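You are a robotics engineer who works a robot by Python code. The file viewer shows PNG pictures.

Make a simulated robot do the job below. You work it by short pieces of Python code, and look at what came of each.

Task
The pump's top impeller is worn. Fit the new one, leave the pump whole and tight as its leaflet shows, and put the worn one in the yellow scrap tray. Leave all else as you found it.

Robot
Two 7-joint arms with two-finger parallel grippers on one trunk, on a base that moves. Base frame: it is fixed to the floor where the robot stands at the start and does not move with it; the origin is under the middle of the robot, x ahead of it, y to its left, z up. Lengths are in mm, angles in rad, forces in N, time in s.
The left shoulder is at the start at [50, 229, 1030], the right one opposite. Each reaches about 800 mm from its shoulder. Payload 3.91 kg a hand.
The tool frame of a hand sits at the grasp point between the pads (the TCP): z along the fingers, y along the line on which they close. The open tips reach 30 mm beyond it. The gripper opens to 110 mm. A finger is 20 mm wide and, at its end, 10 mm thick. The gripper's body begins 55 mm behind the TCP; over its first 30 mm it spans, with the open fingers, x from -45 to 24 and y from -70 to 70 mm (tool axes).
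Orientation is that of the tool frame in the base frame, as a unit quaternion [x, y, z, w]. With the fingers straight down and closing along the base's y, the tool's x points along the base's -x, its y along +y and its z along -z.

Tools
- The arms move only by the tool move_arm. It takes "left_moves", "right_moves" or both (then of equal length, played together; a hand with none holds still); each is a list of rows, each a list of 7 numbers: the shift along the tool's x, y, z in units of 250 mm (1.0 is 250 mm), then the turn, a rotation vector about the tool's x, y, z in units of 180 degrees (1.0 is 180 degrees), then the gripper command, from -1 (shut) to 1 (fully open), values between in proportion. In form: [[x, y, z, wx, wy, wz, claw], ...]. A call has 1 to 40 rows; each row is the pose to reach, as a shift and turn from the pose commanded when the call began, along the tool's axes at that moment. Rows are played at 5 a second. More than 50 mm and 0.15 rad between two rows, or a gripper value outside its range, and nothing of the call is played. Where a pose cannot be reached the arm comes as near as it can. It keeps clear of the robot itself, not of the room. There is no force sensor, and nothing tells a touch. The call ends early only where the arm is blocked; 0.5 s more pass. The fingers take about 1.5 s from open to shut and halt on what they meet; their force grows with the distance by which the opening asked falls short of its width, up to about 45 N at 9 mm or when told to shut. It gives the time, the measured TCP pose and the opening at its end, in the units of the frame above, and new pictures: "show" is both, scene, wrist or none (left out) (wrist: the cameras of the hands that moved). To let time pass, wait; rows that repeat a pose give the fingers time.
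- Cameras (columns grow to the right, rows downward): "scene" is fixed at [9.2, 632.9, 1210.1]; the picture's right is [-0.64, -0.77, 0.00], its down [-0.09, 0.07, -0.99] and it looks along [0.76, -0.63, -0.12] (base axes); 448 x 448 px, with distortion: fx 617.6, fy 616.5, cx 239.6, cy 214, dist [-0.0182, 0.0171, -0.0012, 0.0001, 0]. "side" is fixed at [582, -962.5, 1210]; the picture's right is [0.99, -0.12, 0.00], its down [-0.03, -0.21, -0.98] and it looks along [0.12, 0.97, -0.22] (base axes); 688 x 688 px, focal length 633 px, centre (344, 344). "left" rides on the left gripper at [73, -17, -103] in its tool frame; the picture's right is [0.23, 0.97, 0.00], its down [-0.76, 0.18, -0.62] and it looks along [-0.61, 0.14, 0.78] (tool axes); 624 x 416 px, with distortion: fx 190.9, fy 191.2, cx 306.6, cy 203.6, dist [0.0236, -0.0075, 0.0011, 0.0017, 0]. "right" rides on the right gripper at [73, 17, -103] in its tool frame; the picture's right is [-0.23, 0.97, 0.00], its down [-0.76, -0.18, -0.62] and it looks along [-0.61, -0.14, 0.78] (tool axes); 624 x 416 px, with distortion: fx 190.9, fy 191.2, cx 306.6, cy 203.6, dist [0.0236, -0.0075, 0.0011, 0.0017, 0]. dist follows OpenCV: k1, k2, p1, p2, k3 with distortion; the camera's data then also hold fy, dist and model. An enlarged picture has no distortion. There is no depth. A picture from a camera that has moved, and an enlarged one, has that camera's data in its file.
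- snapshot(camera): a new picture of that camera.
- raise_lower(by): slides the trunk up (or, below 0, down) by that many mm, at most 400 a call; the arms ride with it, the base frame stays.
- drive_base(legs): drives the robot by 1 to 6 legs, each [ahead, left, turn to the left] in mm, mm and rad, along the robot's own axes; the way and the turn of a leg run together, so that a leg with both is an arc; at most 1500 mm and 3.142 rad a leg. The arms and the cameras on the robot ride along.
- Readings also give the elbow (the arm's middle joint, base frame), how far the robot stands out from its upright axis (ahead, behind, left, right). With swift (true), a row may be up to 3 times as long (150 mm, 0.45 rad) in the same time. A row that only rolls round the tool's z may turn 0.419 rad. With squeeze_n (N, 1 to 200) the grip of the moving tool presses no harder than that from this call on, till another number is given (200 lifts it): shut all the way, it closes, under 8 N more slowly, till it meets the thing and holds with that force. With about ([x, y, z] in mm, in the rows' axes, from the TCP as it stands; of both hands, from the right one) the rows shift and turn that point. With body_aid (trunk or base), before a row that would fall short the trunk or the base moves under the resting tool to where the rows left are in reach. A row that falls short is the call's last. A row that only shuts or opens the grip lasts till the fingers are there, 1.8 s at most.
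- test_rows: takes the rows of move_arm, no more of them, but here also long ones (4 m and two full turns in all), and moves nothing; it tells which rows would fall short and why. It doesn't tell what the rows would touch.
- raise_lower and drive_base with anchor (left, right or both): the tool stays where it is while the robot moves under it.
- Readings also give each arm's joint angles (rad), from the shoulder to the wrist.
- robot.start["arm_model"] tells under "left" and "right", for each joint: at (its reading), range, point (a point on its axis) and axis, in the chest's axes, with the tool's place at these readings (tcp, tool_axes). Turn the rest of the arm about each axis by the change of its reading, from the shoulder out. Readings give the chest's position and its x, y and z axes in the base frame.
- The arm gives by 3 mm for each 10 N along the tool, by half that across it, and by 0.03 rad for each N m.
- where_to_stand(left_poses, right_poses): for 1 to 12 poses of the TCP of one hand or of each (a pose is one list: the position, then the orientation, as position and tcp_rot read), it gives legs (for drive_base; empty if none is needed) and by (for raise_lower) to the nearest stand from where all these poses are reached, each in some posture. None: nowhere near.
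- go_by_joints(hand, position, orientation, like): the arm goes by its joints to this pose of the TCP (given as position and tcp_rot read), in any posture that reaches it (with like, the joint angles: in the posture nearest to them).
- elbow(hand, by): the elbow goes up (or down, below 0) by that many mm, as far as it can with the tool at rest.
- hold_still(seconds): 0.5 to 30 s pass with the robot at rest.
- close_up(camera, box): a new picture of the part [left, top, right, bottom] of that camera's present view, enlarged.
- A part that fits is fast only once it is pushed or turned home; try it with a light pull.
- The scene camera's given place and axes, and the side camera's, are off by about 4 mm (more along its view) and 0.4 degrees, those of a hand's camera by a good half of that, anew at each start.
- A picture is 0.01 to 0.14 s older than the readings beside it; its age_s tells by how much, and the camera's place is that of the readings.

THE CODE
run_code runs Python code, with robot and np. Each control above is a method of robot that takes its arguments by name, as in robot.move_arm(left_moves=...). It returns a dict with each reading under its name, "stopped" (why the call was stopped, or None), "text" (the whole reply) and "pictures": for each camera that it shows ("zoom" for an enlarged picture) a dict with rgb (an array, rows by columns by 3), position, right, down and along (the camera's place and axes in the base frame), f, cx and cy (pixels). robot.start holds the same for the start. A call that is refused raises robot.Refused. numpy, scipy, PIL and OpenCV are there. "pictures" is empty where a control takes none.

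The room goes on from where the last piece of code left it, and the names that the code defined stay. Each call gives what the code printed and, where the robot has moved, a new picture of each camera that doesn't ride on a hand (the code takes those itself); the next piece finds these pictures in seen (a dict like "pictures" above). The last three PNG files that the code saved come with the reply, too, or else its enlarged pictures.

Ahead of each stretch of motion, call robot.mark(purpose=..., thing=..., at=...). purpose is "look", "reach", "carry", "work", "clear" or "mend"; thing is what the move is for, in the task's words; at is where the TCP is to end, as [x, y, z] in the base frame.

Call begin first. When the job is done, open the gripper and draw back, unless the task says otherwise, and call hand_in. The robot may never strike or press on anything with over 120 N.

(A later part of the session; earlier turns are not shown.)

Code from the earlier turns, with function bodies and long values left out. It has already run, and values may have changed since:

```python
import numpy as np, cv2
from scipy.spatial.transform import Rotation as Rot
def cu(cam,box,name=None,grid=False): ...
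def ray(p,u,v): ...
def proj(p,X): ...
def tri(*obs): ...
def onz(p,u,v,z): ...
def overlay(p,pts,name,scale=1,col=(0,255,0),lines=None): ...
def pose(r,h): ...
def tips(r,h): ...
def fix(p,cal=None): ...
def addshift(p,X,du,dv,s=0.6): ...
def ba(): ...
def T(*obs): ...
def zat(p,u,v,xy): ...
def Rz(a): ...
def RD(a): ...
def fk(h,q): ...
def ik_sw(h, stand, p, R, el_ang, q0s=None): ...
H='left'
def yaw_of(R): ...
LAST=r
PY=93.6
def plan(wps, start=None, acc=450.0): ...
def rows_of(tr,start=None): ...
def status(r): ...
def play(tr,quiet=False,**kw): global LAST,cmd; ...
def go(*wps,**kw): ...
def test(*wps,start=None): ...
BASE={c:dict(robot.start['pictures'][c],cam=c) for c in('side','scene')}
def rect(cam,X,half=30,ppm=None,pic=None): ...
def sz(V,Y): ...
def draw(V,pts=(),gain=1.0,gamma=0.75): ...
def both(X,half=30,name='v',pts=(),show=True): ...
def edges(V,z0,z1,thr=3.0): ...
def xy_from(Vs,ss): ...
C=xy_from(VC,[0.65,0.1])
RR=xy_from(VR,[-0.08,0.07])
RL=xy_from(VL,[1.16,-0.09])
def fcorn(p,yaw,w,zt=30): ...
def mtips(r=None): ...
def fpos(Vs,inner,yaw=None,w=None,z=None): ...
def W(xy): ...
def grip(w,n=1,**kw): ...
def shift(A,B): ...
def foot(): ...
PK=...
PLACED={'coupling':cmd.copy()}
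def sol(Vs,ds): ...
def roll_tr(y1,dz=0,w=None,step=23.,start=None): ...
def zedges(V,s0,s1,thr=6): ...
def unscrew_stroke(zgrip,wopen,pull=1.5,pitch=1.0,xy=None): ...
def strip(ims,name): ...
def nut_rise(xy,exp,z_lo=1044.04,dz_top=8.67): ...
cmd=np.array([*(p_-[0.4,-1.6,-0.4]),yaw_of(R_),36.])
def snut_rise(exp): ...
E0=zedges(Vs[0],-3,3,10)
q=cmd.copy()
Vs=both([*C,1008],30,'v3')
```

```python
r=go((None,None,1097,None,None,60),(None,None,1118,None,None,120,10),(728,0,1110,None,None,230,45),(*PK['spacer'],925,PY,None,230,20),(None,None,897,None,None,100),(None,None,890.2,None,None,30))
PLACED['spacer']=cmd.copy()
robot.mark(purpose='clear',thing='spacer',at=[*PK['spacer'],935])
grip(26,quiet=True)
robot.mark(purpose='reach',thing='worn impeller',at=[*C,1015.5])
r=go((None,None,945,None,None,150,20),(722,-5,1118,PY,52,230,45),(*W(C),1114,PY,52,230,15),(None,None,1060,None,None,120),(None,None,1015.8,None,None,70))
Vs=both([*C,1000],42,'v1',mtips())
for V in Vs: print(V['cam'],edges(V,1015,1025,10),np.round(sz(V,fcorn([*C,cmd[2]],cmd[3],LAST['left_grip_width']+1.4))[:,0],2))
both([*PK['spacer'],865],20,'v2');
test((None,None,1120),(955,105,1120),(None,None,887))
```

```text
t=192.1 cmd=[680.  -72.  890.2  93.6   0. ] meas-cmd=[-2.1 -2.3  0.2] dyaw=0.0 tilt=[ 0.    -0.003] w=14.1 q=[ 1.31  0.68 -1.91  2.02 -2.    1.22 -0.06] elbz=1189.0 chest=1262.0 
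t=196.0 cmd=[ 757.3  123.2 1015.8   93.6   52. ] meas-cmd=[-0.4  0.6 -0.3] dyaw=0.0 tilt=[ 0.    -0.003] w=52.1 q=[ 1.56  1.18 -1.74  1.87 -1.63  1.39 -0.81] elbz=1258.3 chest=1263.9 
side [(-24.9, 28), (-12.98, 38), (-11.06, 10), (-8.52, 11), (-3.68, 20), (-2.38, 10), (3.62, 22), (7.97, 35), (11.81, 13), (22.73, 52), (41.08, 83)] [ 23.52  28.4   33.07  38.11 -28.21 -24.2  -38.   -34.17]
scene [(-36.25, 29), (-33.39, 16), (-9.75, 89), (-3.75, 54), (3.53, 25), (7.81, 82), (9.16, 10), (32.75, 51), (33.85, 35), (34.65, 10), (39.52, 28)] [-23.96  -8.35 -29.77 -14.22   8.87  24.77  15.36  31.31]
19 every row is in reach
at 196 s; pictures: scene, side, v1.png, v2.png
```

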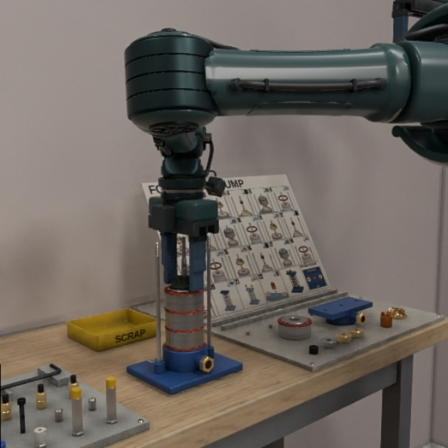

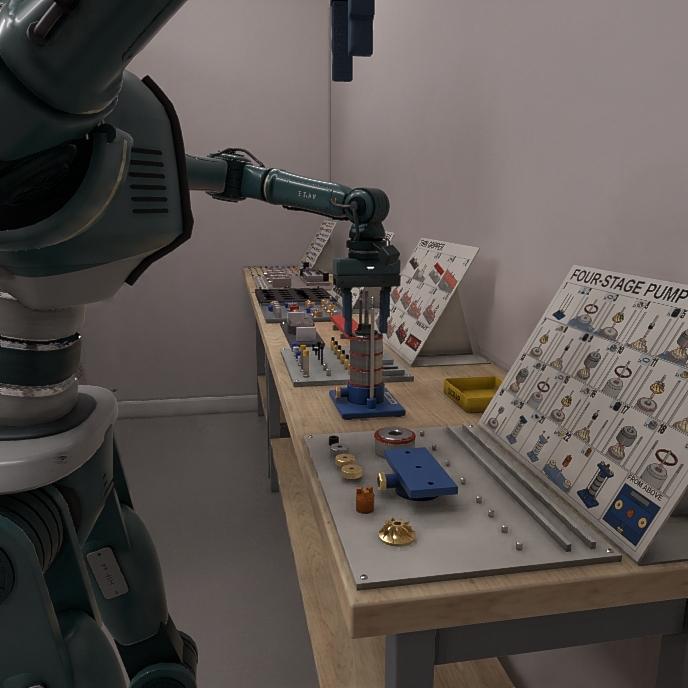

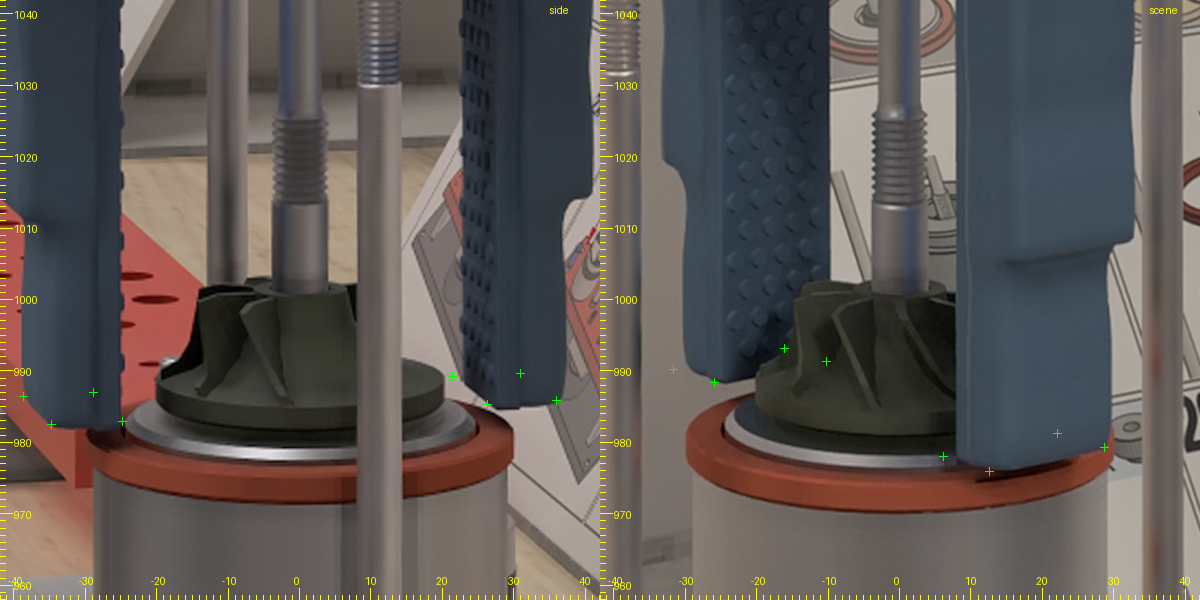

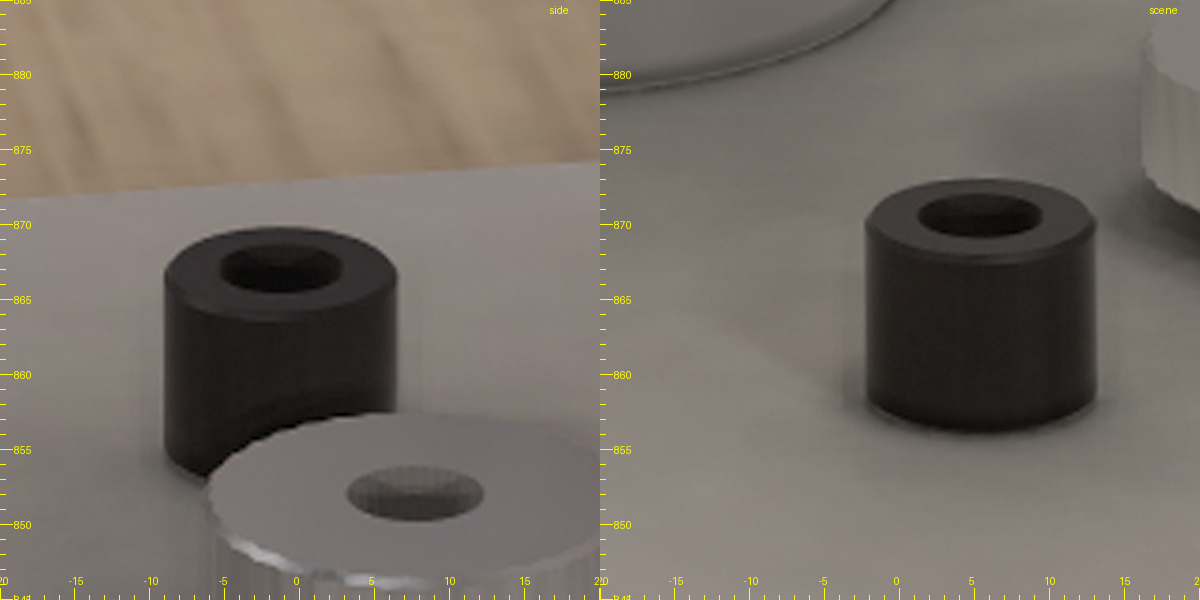

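```python
d=sol(Vs,[-0.75,-1.23]); print(d)
robot.mark(purpose='carry',thing='worn impeller',at=[971,102,890])
q=cmd.copy(); q[:2]-=0.75*d; q[2]-=0.3; q2=q.copy(); q2[4]=0
play(np.array([q,q2]),squeeze_n=30); IMP_CMD=cmd.copy()
go((None,None,1030,None,None,25))
Vs=both([*C,1000],30,'v1'); foot()
```

```text
[-0.46537162  1.81044331]
t=197.1 cmd=[ 757.6  121.8 1015.5   93.6    0. ] meas-cmd=[0.5 0.6 1. ] dyaw=0.2 tilt=[ 0.    -0.003] w=39.0 q=[ 1.56  1.17 -1.74  1.87 -1.63  1.39 -0.81] elbz=1259.8 chest=1263.9 
t=198.0 cmd=[ 757.6  121.8 1030.    93.6    0. ] meas-cmd=[0.2 0.9 0. ] dyaw=0.2 tilt=[ 0.001 -0.001] w=39.0 q=[ 1.58  1.18 -1.72  1.88 -1.61  1.43 -0.8 ] elbz=1262.6 chest=1263.9 
foot shift (s,z): [(0.01, 0.01, 1.0), (-0.04, -0.01, 0.999)]
at 198 s; pictures: scene, side, v1.png
```

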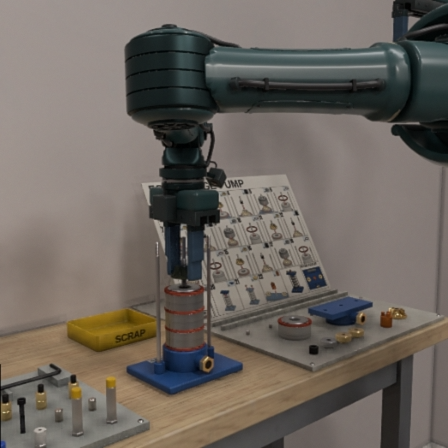

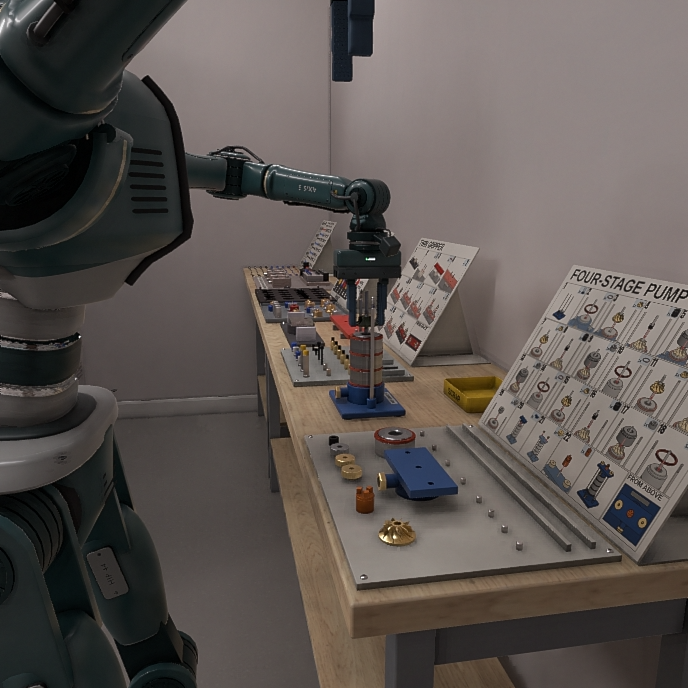

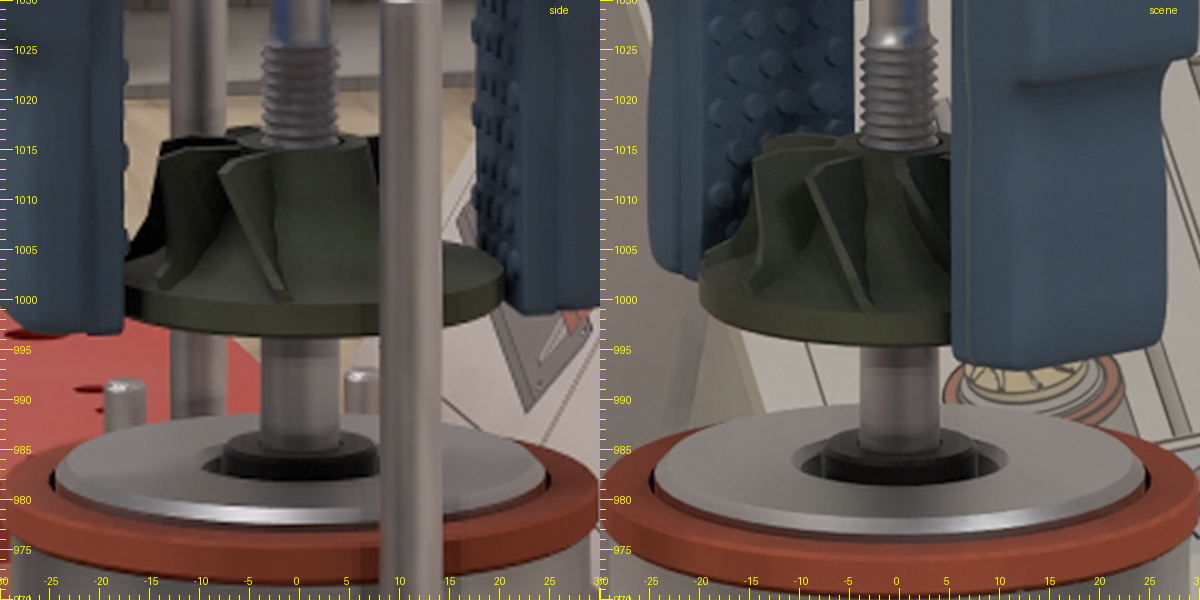

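```python
TILT=0.0
def RT(yaw,tilt): return Rot.from_euler('y',-tilt,degrees=True)*RD(yaw)
def rows_t(tr,tilts):
    Rc=RT(cmd[3],TILT)
    return [[*map(float,Rc.inv().apply(q[:3]-cmd[:3])/250),*map(float,(Rc.inv()*RT(q[3],t)).as_rotvec()/np.pi),float(np.clip(q[4]/55-1,-1,1))] for q,t in zip(tr,tilts)]
def play_t(tr,tilts,**kw):
    global cmd,LAST,TILT
    assert len(tr)<=40
    r=robot.move_arm(left_moves=rows_t(tr,tilts),**kw); cmd=np.array(tr[-1]); TILT=float(tilts[-1]); LAST=r; status(r)
    if r['stopped'] or 'short' in r['text']: print(r['text']); raise RuntimeError('stopped')
    return r
def clearance(r):
    p,R=pose(r,H); wr=p-190*R.apply([0,0,1]); el=np.array(r['left_elbow']); o=[]
    for X in ([*C,1060],[*RR,1057],[*RL,1057]):
        X=np.array(X); t=np.clip(np.dot(X-el,wr-el)/np.dot(wr-el,wr-el),0,1); o.append(round(float(np.linalg.norm(X-el-t*(wr-el)))))
    print('elbow',el,'wrist',wr.round(),'forearm axis to rod tips',o)
tr=plan([(None,None,1060,None,None,35),(None,None,1094,None,None,60),(None,None,1116,None,None,120,10),(930,104,1105,None,None,200,45),(971,102,945,None,None,160)])
tl_=8*np.clip((tr[:,0]-790)/160,0,1)
tr2=np.vstack([tr,[971,102,888,PY,0]]); print(robot.test_rows(left_moves=rows_t(tr2,np.r_[tl_,8]))['text'])
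r=play_t(tr,tl_); clearance(r)
```

```text
every row is in reach
t=202.1 cmd=[971.  102.  945.   93.6   0. ] meas-cmd=[ 0.6 -2.1  1.2] dyaw=0.1 tilt=[ 0.138 -0.001] w=39.0 q=[ 1.4   0.5  -1.68  0.75 -1.57  1.19 -1.25] elbz=1207.6 chest=1259.5 
elbow [ 657.8  152.1 1207.6] wrist [ 945.  100. 1134.] forearm axis to rod tips [119, 132, 128]
at 202 s; pictures: scene, side
```

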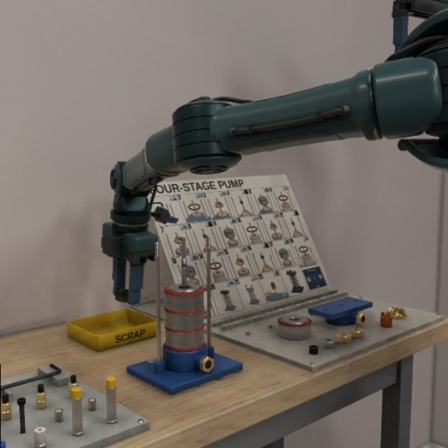

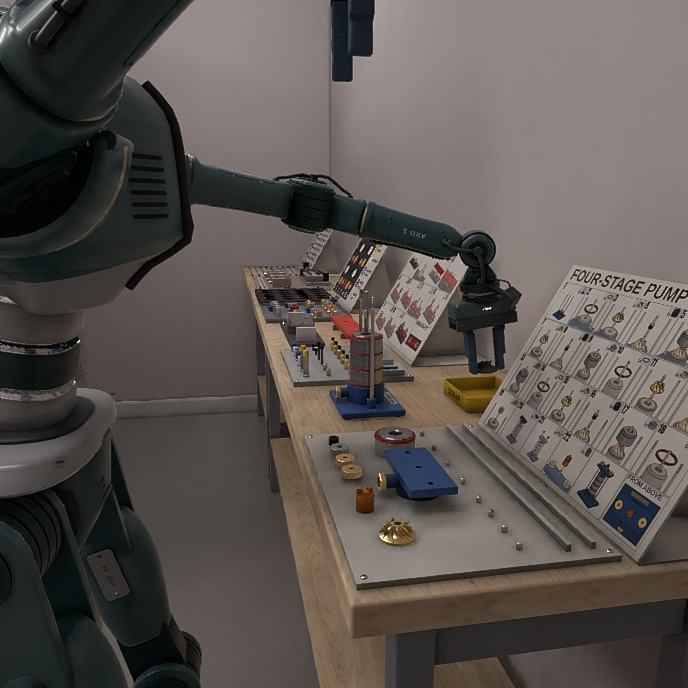

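```python
tr=plan([(971,111,915,None,None,100,10),(None,None,895,None,None,80),(None,None,888,None,None,30)])
t=robot.test_rows(left_moves=rows_t(tr,[8]*len(tr)))['text']; print(t); assert 'every row' in t
r=play_t(tr,[8]*len(tr)); clearance(r)
robot.mark(purpose='clear',thing='worn impeller',at=[965,111,950])
q=cmd.copy(); q[4]=50; play_t(np.array([q]),[8])
VI=both([717.1,-352.8,866],30,'v1')
for V in VI: print(edges(V,857.5,862,5))
both([975,111,875],50,'v2');
```

```text
every row is in reach
t=203.3 cmd=[971.  111.  888.   93.6   0. ] meas-cmd=[-0.3 -0.7 -0.5] dyaw=0.1 tilt=[0.137 0.   ] w=38.7 q=[ 1.28  0.41 -1.66  0.54 -1.55  1.1  -1.37] elbz=1177.6 chest=1259.5 
elbow [ 661.2  125.6 1177.6] wrist [ 945.  110. 1076.] forearm axis to rod tips [78, 92, 96]
t=203.9 cmd=[971.  111.  888.   93.6  50. ] meas-cmd=[ 0.6 -2.2  0.4] dyaw=0.1 tilt=[0.137 0.   ] w=50.1 q=[ 1.28  0.41 -1.66  0.55 -1.55  1.1  -1.36] elbz=1175.4 chest=1259.5 
[(-20.15, 26), (-19.3, 9), (-15.33, 7), (-14.75, 69), (-11.88, 10), (-9.89, 6), (-8.24, 16), (-6.06, 14), (-4.99, 8), (-3.85, 130), (-3.33, 10), (-3.09, 8), (-2.39, 8), (-1.03, 15), (0.1, 10), (12.51, 5), (14.81, 5), (20.17, 33), (21.17, 9), (21.73, 9)]
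[(-29.77, 42), (-23.55, 20), (-19.83, 18), (-11.91, 6), (-11.03, 16), (-9.4, 5), (-7.65, 9), (-2.89, 28), (-1.86, 21), (7.99, 22), (9.49, 18), (11.88, 5), (19.03, 9), (20.09, 9)]
at 204 s; pictures: scene, side, v1.png, v2.png
```

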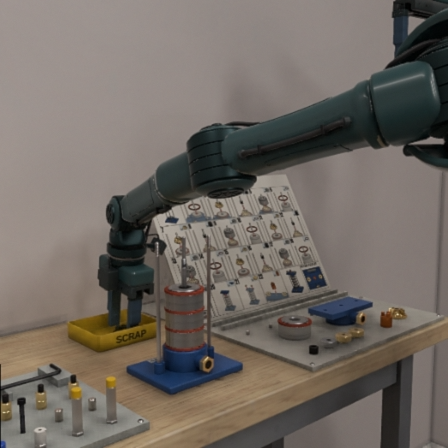

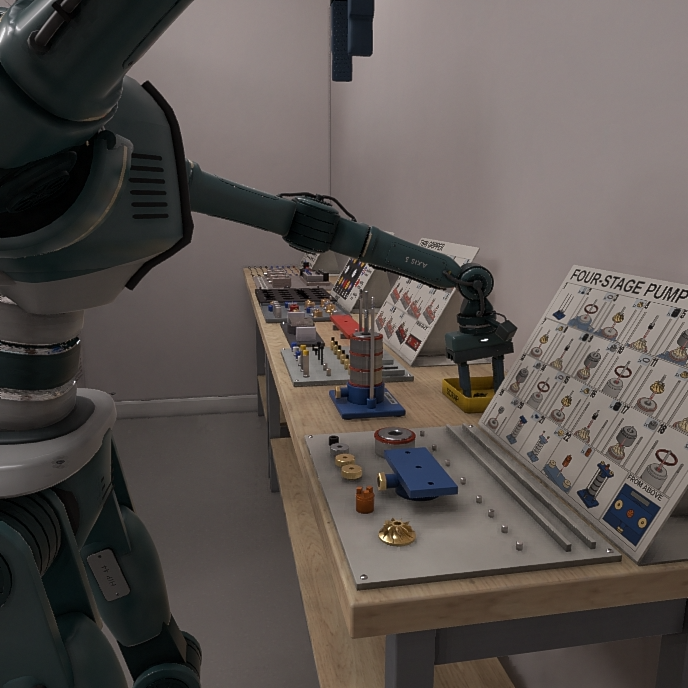

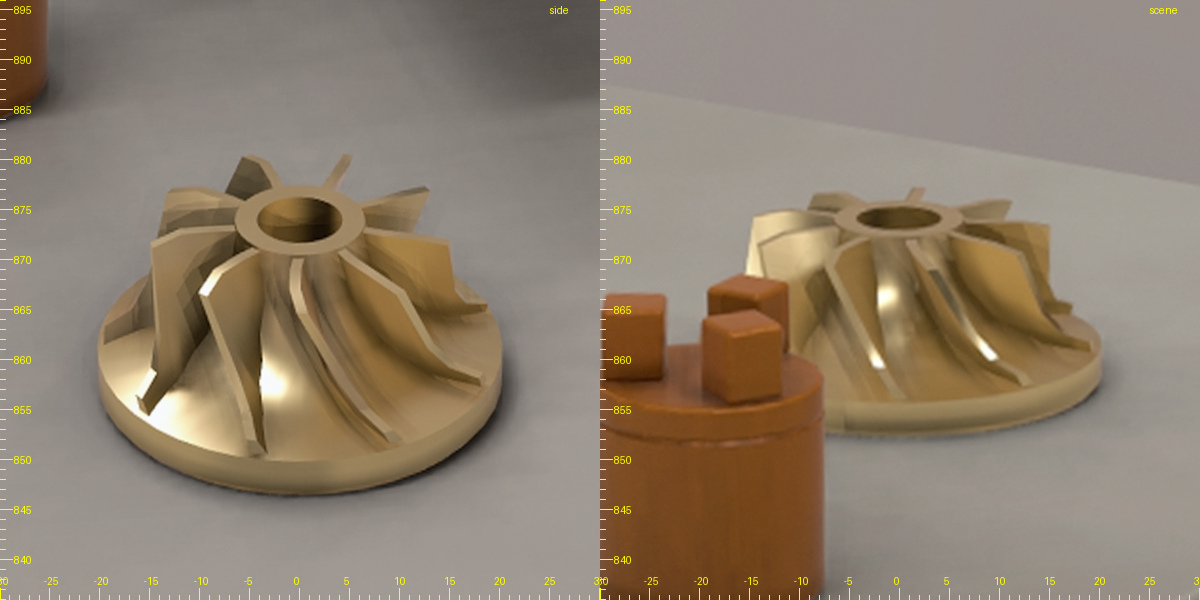

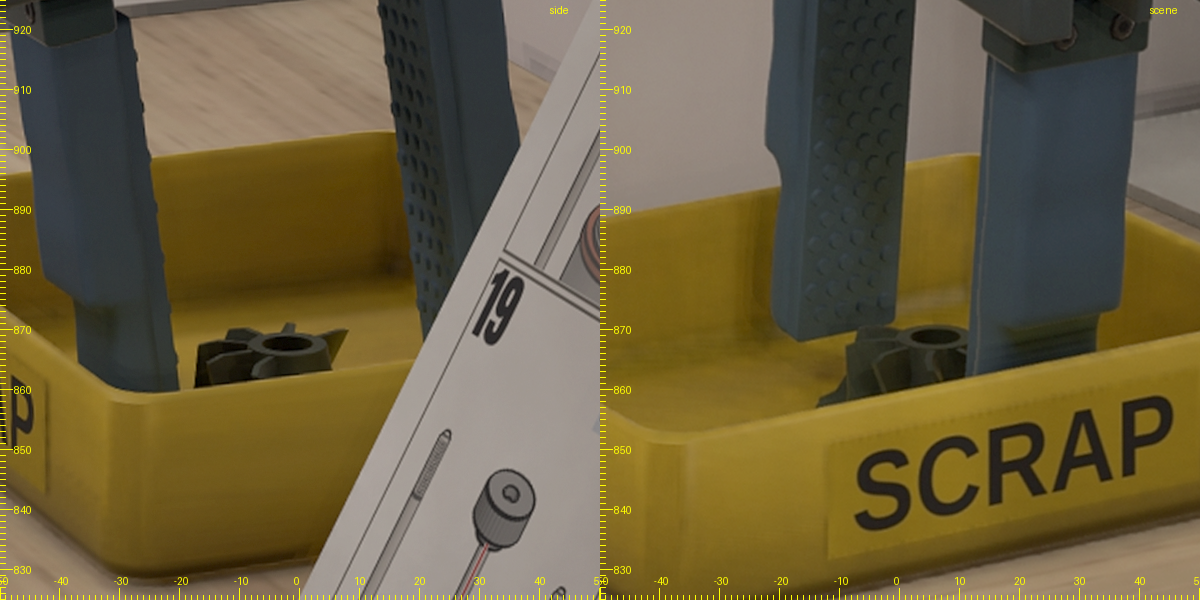

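```python
NI=np.array([717.1,-352.8])
robot.mark(purpose='reach',thing='new impeller',at=[*NI,888.5])
tr=plan([(962,111,965,None,None,150,25),(885,25,1085,None,54,230,60),(NI[0]-0.5,NI[1]+2.5,960,None,None,230,30),(None,None,905,None,None,110),(None,None,893,None,None,50)])
tl_=8*np.clip((tr[:,0]-800)/140,0,1)
t=robot.test_rows(left_moves=rows_t(tr,tl_))['text']; print(t); assert 'every row' in t
r=play_t(tr,tl_)
Vs=both([*NI,878],42,'v1',mtips())
for V in Vs: print(V['cam'],edges(V,895,903,10),np.round(sz(V,fcorn([*NI,cmd[2]],cmd[3],LAST['left_grip_width']+1.4)),2).T)
```

```text
every row is in reach
t=208.3 cmd=[ 716.6 -350.3  893.    93.6   54. ] meas-cmd=[-1.4  0.2 -1.4] dyaw=0.2 tilt=[0.001 0.001] w=53.9 q=[ 1.3  -0.23 -1.86  1.19 -1.74  1.27 -0.03] elbz=1173.4 chest=1259.5 
side [(-26.96, 15), (-25.27, 35), (40.55, 18)] [[ 23.15  29.43  32.36  38.89 -29.25 -24.46 -39.   -34.5 ]
 [872.36 861.92 873.82 863.47 864.07 853.11 862.53 851.46]]
scene [(-37.68, 46), (-15.49, 70), (21.56, 64)] [[-28.6  -17.8  -36.87 -26.01  18.49  28.89  27.26  37.58]
 [864.75 869.47 866.24 870.92 856.28 861.23 854.7  859.7 ]]
at 208 s; pictures: scene, side, v1.png
```

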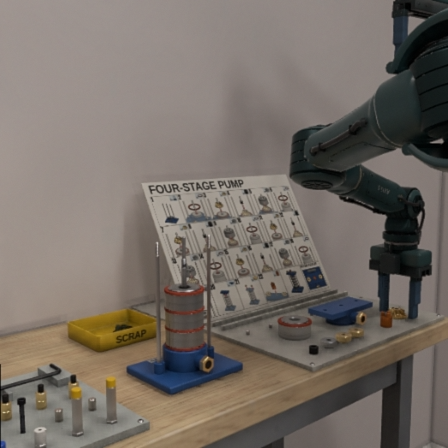

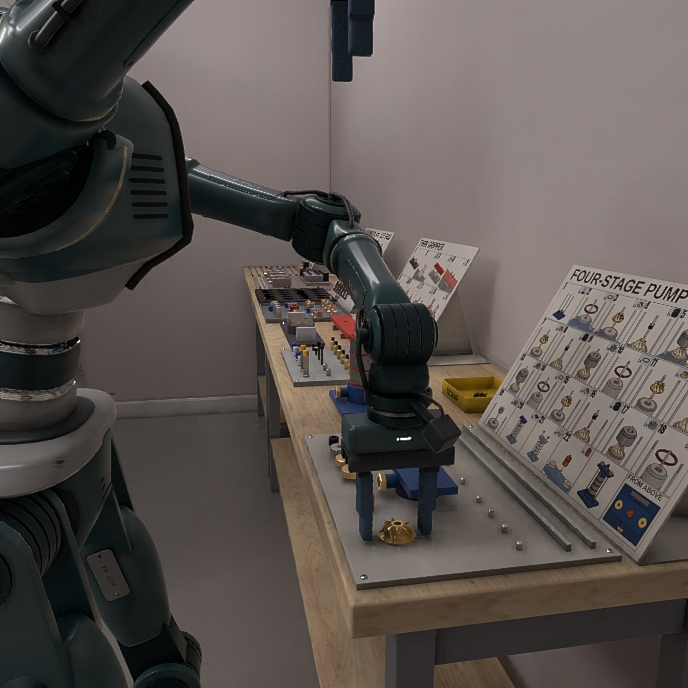

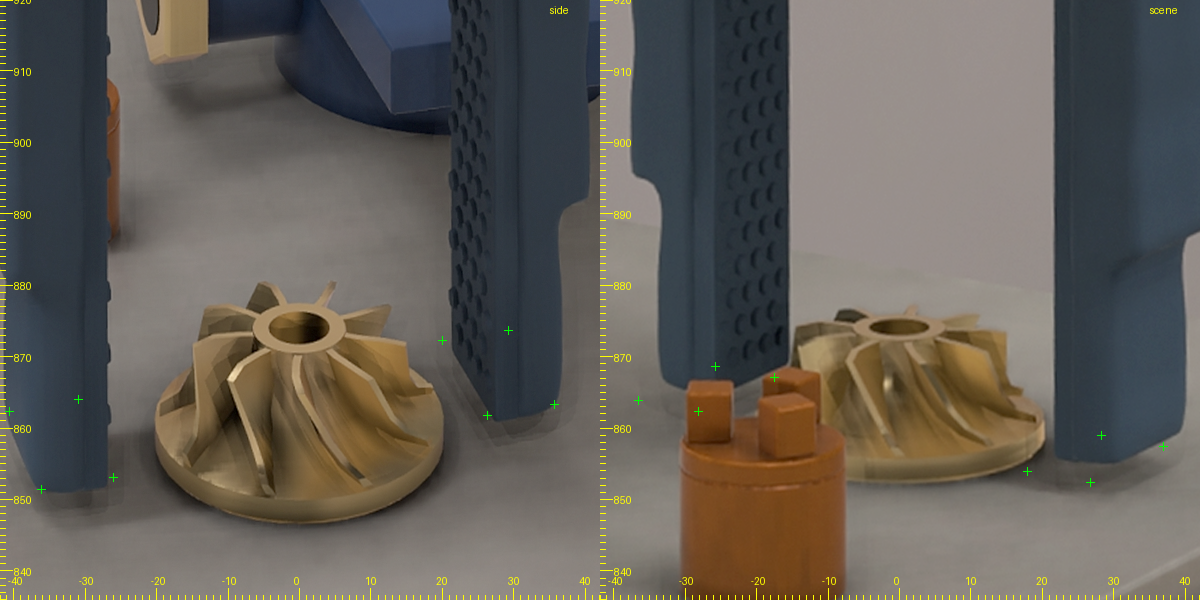

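```python
d=sol(Vs,[-2.2,2.7]); print(d)
r=go((*(cmd[:2]-0.85*d),888.7,None,48,30))
Vs=both([*NI,878],42,'v1',mtips())
for V in Vs: print(V['cam'],edges(V,882,888,6),np.round(sz(V,fcorn([*NI,cmd[2]],cmd[3],LAST['left_grip_width']+1.4)),2).T)
```

```text
[-2.50626629 -1.13782607]
t=209.1 cmd=[ 718.7 -349.3  888.7   93.6   48. ] meas-cmd=[-0.5 -1.2 -0.6] dyaw=0.2 tilt=[ 0.001 -0.001] w=48.0 q=[ 1.3  -0.23 -1.86  1.18 -1.74  1.26 -0.04] elbz=1171.0 chest=1259.5 
side [(-38.81, 6), (-20.69, 32), (21.36, 27), (23.02, 8), (30.6, 6), (36.37, 14)] [[ 20.42  26.62  29.65  36.11 -26.39 -21.52 -36.11 -31.53]
 [867.74 857.14 869.22 858.72 860.24 849.17 858.68 847.51]]
scene [(-34.2, 50), (-29.49, 6), (-26.7, 6), (-16.22, 60), (15.59, 66), (33.94, 13), (37.86, 18)] [[-26.14 -15.37 -34.44 -23.59  15.92  26.34  24.67  35.01]
 [860.03 864.81 861.54 866.28 852.36 857.36 850.77 855.81]]
at 209 s; pictures: scene, side, v1.png
```

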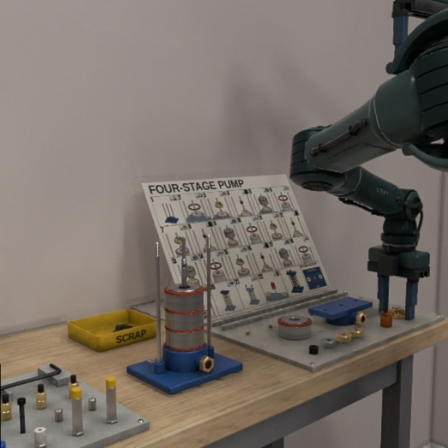

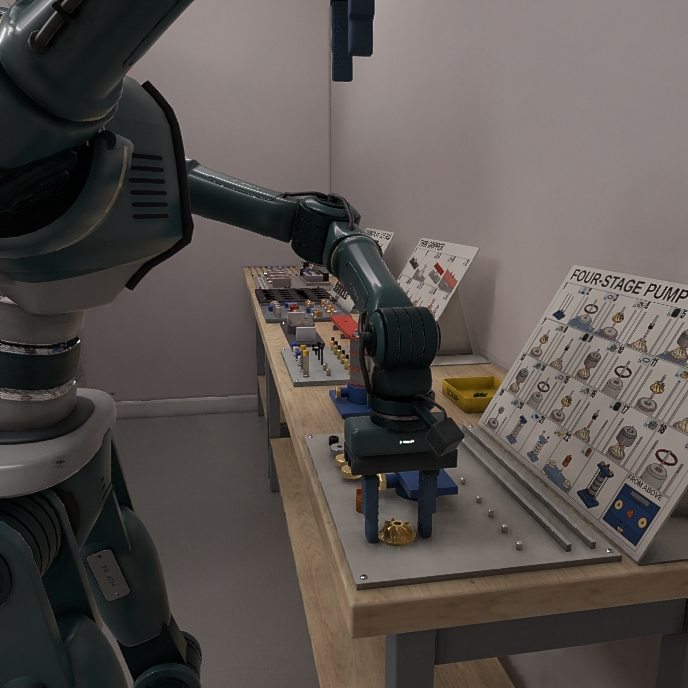

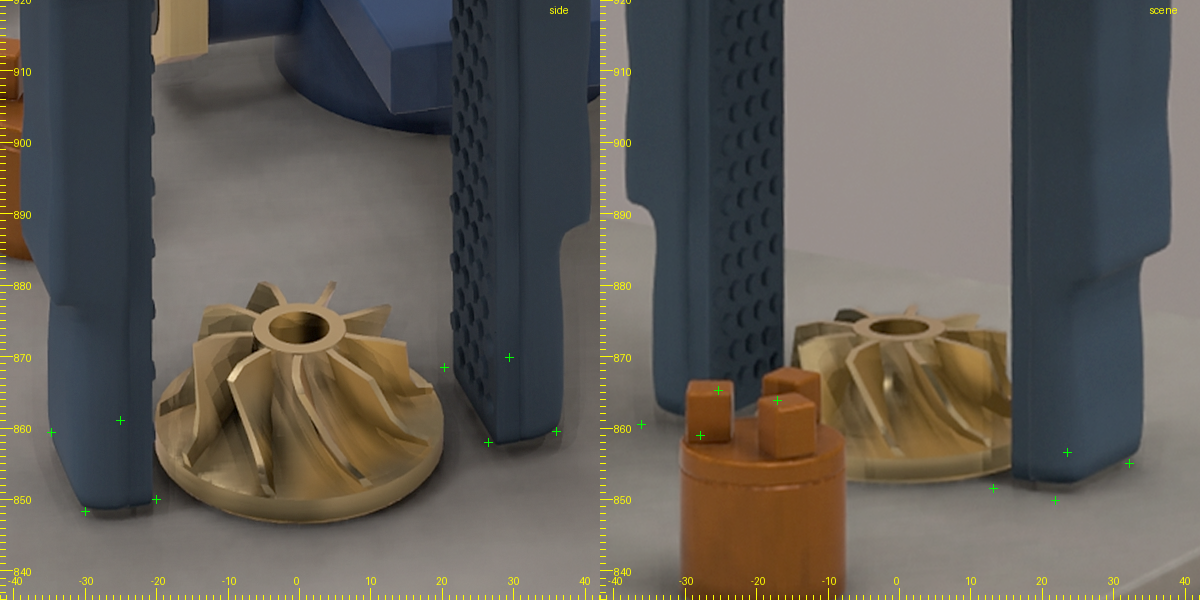

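```python
robot.mark(purpose='carry',thing='new impeller',at=[*C,1015.5])
q=cmd.copy(); q[0]-=0.5; q[2]=888.1; q2=q.copy(); q2[4]=0
play(np.array([q,q2]),squeeze_n=30)
OFF=np.array([-0.3,2.2,0])
r=go((None,None,900,None,None,50),(None,None,965,None,None,150,25),(745,-40,1122,None,None,230,50),(*W(C),1120,None,None,200,15),(None,None,1095,None,None,70))
Vs=both([*C,1065],25,'v1')
for V in Vs: print(V['cam'],edges(V,1050,1056,8),edges(V,1064,1066,8))
```

```text
t=210.1 cmd=[ 718.2 -349.3  888.1   93.6    0. ] meas-cmd=[ 0.3 -0.4  0.8] dyaw=0.2 tilt=[-0.001 -0.001] w=38.5 q=[ 1.3  -0.23 -1.86  1.18 -1.74  1.26 -0.04] elbz=1171.4 chest=1259.5 
t=213.9 cmd=[ 757.5  122.6 1095.    93.6    0. ] meas-cmd=[ 1.  -0.6 -0.2] dyaw=0.2 tilt=[-0.001 -0.001] w=38.5 q=[ 1.63  1.18 -1.59  1.89 -1.54  1.6  -0.81] elbz=1274.7 chest=1268.1 
side [(-24.53, 18), (-24.14, 8), (-23.66, 29), (-23.22, 12), (-21.27, 10), (-20.74, 24), (-20.21, 17), (-19.75, 10), (-18.13, 26), (-17.17, 17), (-12.84, 35), (-11.7, 14), (-7.96, 8), (-2.95, 24), (0.71, 10)] [(-16.73, 17), (-14.01, 8), (-3.06, 23), (9.12, 13), (19.2, 10), (20.35, 23), (21.64, 10), (22.76, 8)]
scene [(-23.98, 15), (-20.04, 10), (-14.1, 34), (-13.28, 24), (-12.78, 32), (-12.24, 11), (-9.85, 40), (-9.48, 41), (-8.28, 8), (-5.9, 13), (-3.2, 11), (2.89, 76), (5.88, 13), (9.82, 9), (12.42, 10), (13.26, 10), (14.43, 10), (15.28, 10), (17.57, 13), (19.74, 9), (21.49, 9)] [(-24.45, 26), (-21.33, 34), (4.56, 17)]
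at 214 s; pictures: scene, side, v1.png
```

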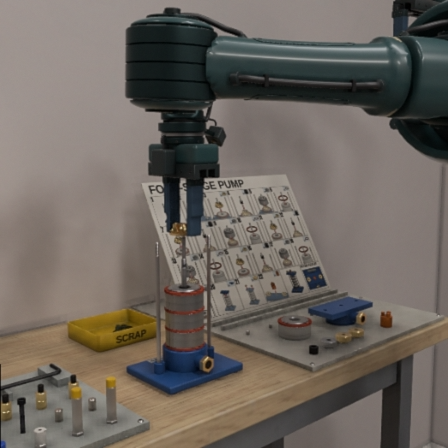

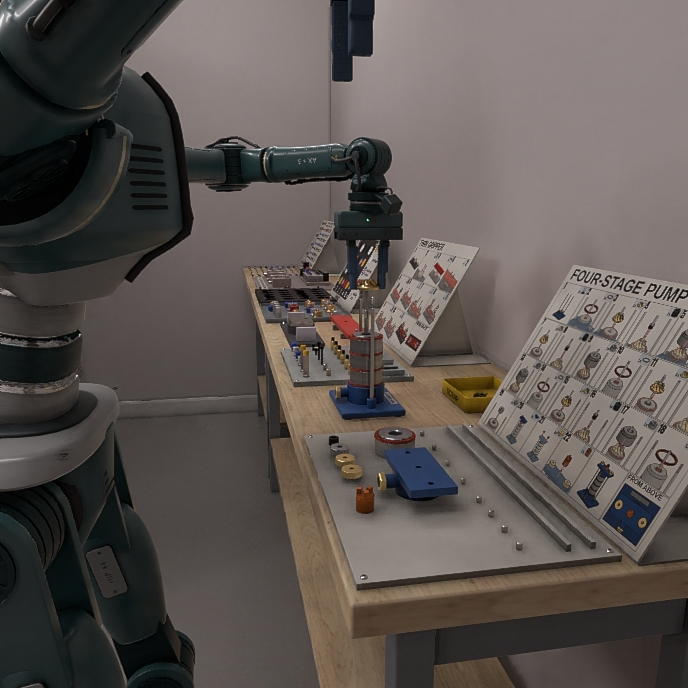

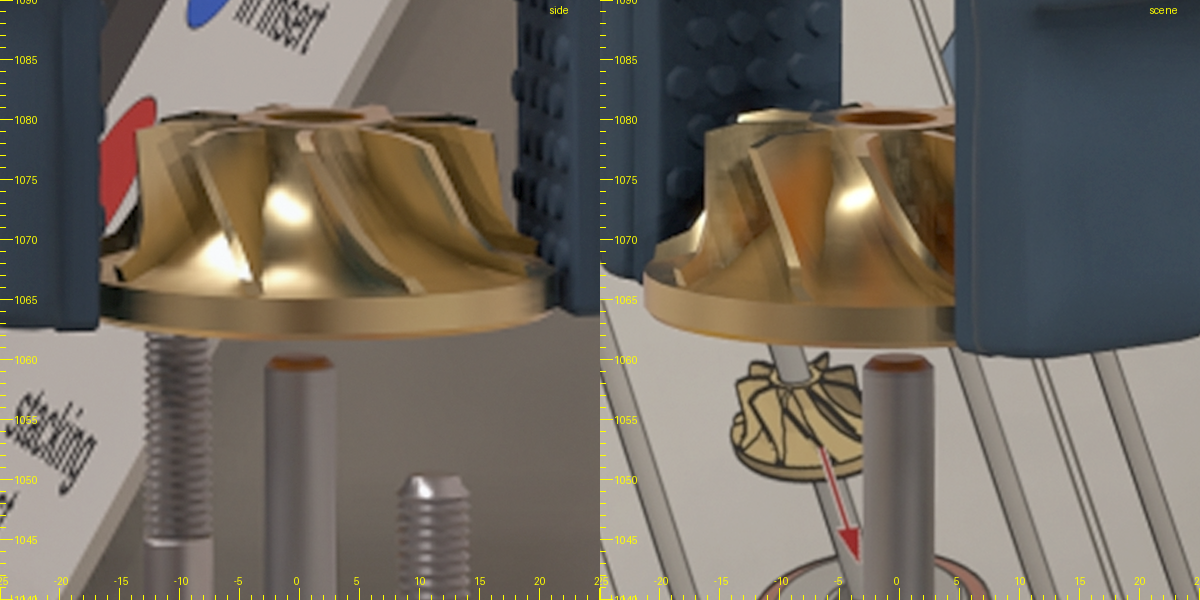

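```python
d=sol(Vs,[1.43,-1.0]); print(d)
r=go((*(cmd[:2]-0.85*d),1093,None,None,10),(None,None,1085,None,None,15),(None,None,1072,None,None,30))
Vs=both([*C,1050],25,'v1'); foot()
for V in Vs: print(V['cam'],edges(V,1041,1043,8))
```

```text
[1.48085859 0.19712739]
t=215.6 cmd=[ 756.2  122.4 1072.    93.6    0. ] meas-cmd=[ 0.3 -0.6  1.3] dyaw=0.2 tilt=[-0.001 -0.001] w=38.5 q=[ 1.59  1.19 -1.61  1.9  -1.57  1.55 -0.8 ] elbz=1268.1 chest=1268.1 
foot shift (s,z): [(0.01, 0.01, 1.0), (-0.03, -0.0, 0.999)]
side [(-17.05, 10), (-5.16, 23), (6.35, 11), (8.16, 12), (10.2, 15), (10.91, 20), (14.04, 17), (17.07, 11), (18.16, 20), (19.38, 9)]
scene [(-24.43, 34), (-23.81, 35), (-19.83, 44), (-19.19, 25), (-6.81, 8), (6.74, 18)]
at 216 s; pictures: scene, side, v1.png
```

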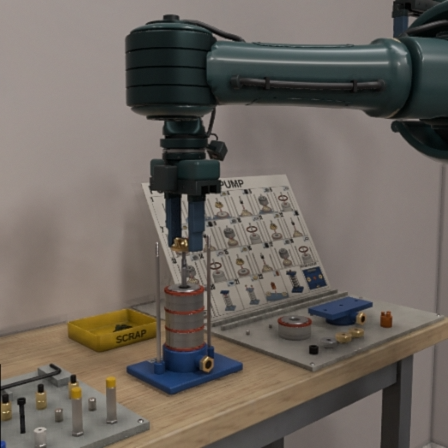

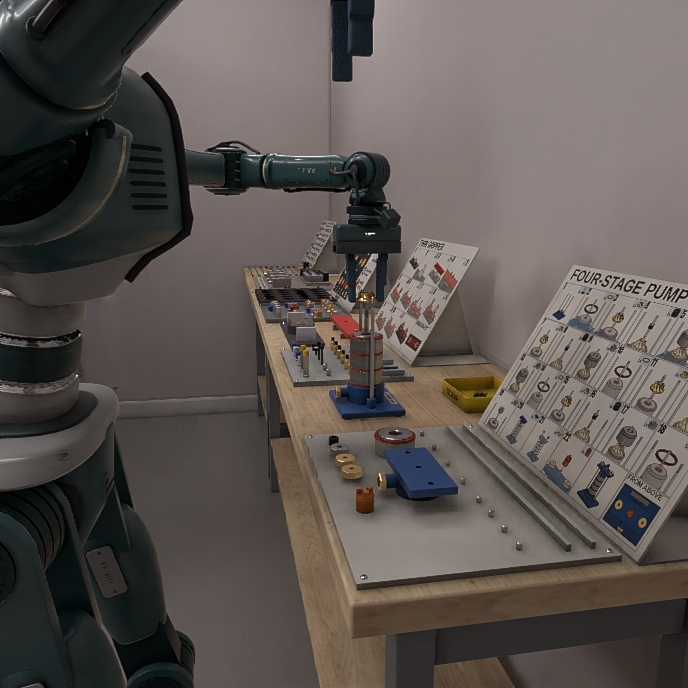

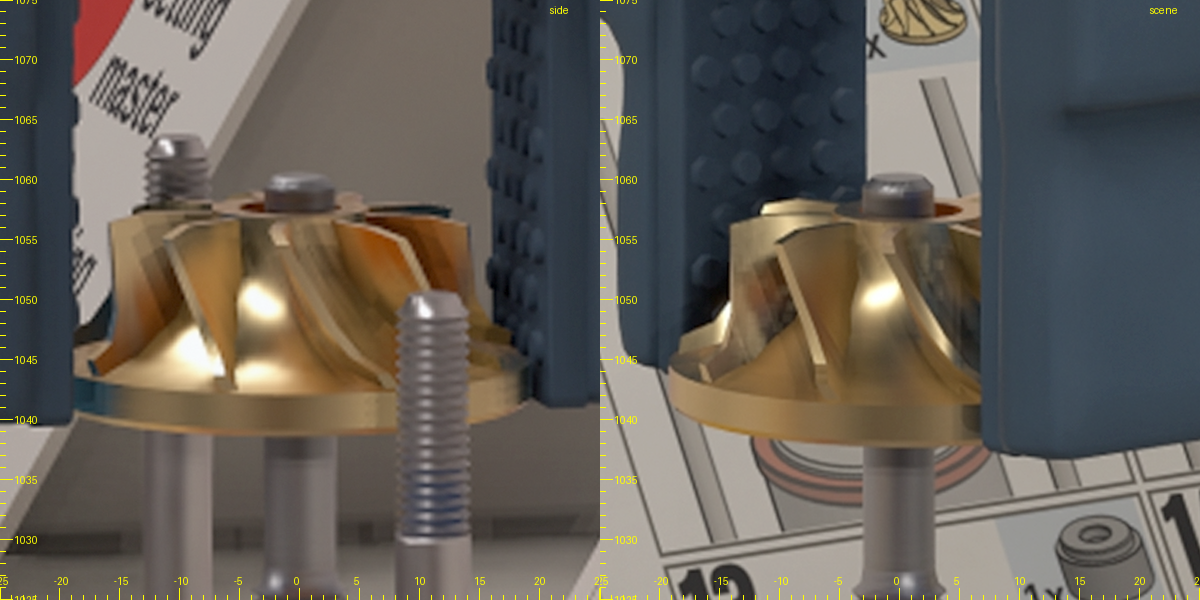

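```python
r=go((cmd[0]+0.5,cmd[1]+0.35,1062,None,None,30),(None,None,1050,None,None,18))
p_,_=pose(r,H)
if p_[2]-cmd[2]<2.5:
    r=go((None,None,1022,None,None,30),(None,None,1015.3,None,None,12))
Vs=both([*C,1000],28,'v1'); foot()
for V in Vs: print(V['cam'],zedges(V,-3,3,8))
```

```text
t=217.0 cmd=[ 756.7  122.8 1050.    93.6    0. ] meas-cmd=[ 0.9 -1.5 -0.2] dyaw=0.2 tilt=[-0.001 -0.001] w=38.5 q=[ 1.54  1.18 -1.63  1.89 -1.6   1.5  -0.8 ] elbz=1262.6 chest=1268.1 
t=218.8 cmd=[ 756.7  122.8 1015.3   93.6    0. ] meas-cmd=[-0.5 -0.7  0.8] dyaw=0.2 tilt=[-0.001 -0.001] w=38.5 q=[ 1.48  1.18 -1.65  1.87 -1.66  1.42 -0.8 ] elbz=1251.2 chest=1268.1 
foot shift (s,z): [(0.01, 0.01, 1.0), (-0.04, -0.01, 0.999)]
side [(1025.25, 18), (1013.86, 10), (1013.3, -26), (1000.51, -26), (994.63, -9), (993.89, -12), (991.37, 17), (988.01, -16), (985.11, 34), (982.03, 17), (979.7, -15), (979.14, -78), (977.65, 113), (977.18, -8), (976.71, -37), (975.13, 12)]
scene [(1026.18, -10), (1025.15, 30), (1024.59, -13), (1023.85, 12), (1023.29, -11), (1022.54, 11), (1022.07, -10), (1021.33, 12), (1020.77, -10), (1020.11, 14), (1019.55, -8), (1018.81, 14), (1018.34, -10), (1017.5, 12), (1017.03, -12), (1016.38, 13), (1015.73, -10), (1015.07, 16), (1014.51, -13), (1013.77, 21), (1013.21, -59), (1012.65, 32), (1002.38, 8), (1000.61, -15), (1000.23, -12), (994.91, -17), (992.67, 10), (984.09, 21), (981.1, 12), (978.77, -17), (978.21, -34), (976.62, 54), (975.69, -26), (974.47, -14), (973.82, 10)]
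at 219 s; pictures: scene, side, v1.png
```

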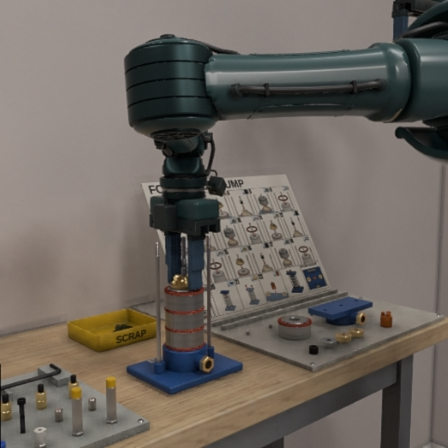

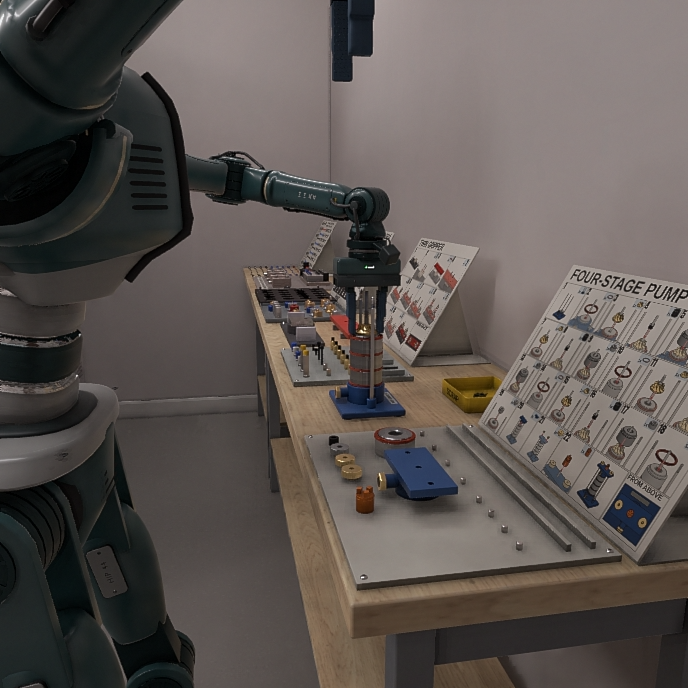

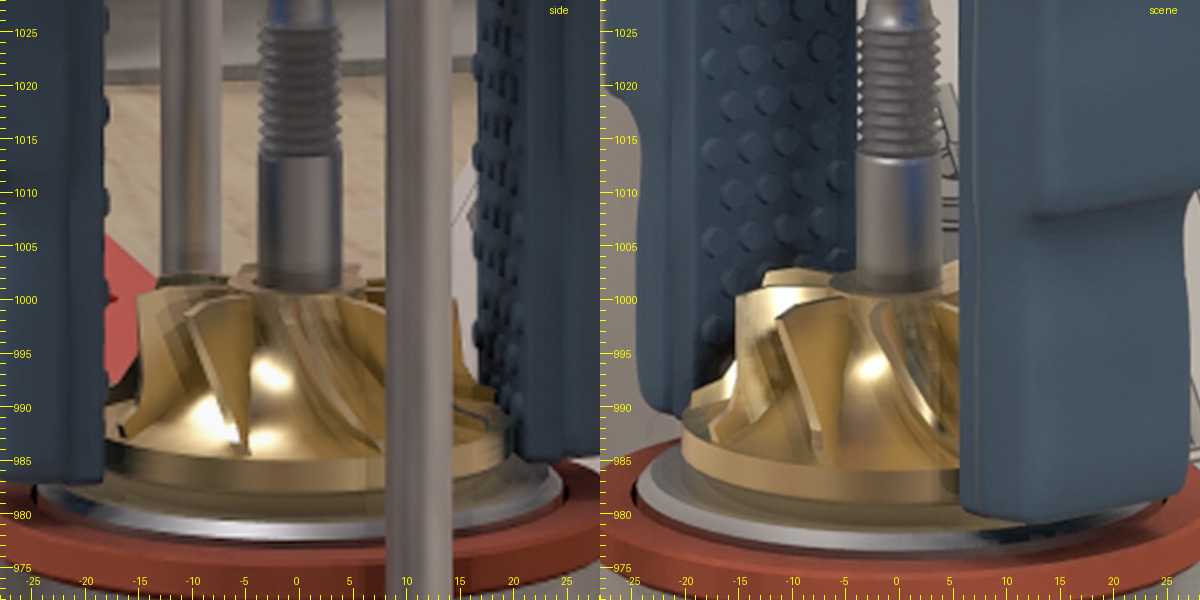

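```python
def locate(xy,z,ss): 
    Vs=[dict(X=np.array([*xy,z],float),pos=fix(BASE[c])['position']) for c in('side','scene')]
    for V in Vs:
        n=V['X']-V['pos']; n[2]=0; n/=np.linalg.norm(n); V['e']=np.array([n[1],-n[0],0]); V['n']=n
    return xy_from(Vs,ss)
SP=locate(PK['spacer'],865,[-1.25,5.45]); print(SP)
def fcheck(xy,z,half,z0,z1,thr=8):
    Vs=both([*xy,z],half,'v1',mtips())
    for V in Vs:
        s=sz(V,fcorn([*xy,cmd[2]],cmd[3],LAST['left_grip_width']+1.4))[:,0]; a,b=s[:4],s[4:]
        if a.mean()>b.mean(): a,b=b,a
        print(V['cam'],edges(V,z0,z1,thr),'expect',np.round([a.min(),a.max(),b.min(),b.max()],2))
    return Vs
robot.mark(purpose='clear',thing='new impeller',at=[*C,1110])
grip(52,quiet=True)
robot.mark(purpose='reach',thing='spacer',at=[*SP,890])
r=go((None,None,1060,None,None,100),(None,None,1116,None,None,180,15),(722,-5,1110,None,30,230,45),(SP[0]+0.5,SP[1]+3.5,935,None,28,230,20),(None,None,902,None,None,110),(None,None,890.3,None,None,50))
Vs=fcheck(SP,875,30,876,882)
VN=rect('scene',[*C,1000],28); draw(VN).save('v2.png')
```

```text
[678.1  -77.93]
t=222.7 cmd=[678.6 -74.4 890.3  93.6  28. ] meas-cmd=[-0.3 -0.3 -1.4] dyaw=-0.0 tilt=[0.004 0.002] w=28.4 q=[ 1.24  0.69 -1.84  2.   -2.03  1.26 -0.09] elbz=1179.7 chest=1266.0 
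side [(-25.58, 52), (-12.26, 40), (13.4, 28), (26.74, 42)] expect [-26.08 -13.16  12.8   26.41]
scene [(-25.21, 20), (-5.76, 41), (4.72, 43), (24.13, 26)] expect [-25.35  -5.02   5.2   25.78]
at 223 s; pictures: scene, side, v1.png, v2.png
```

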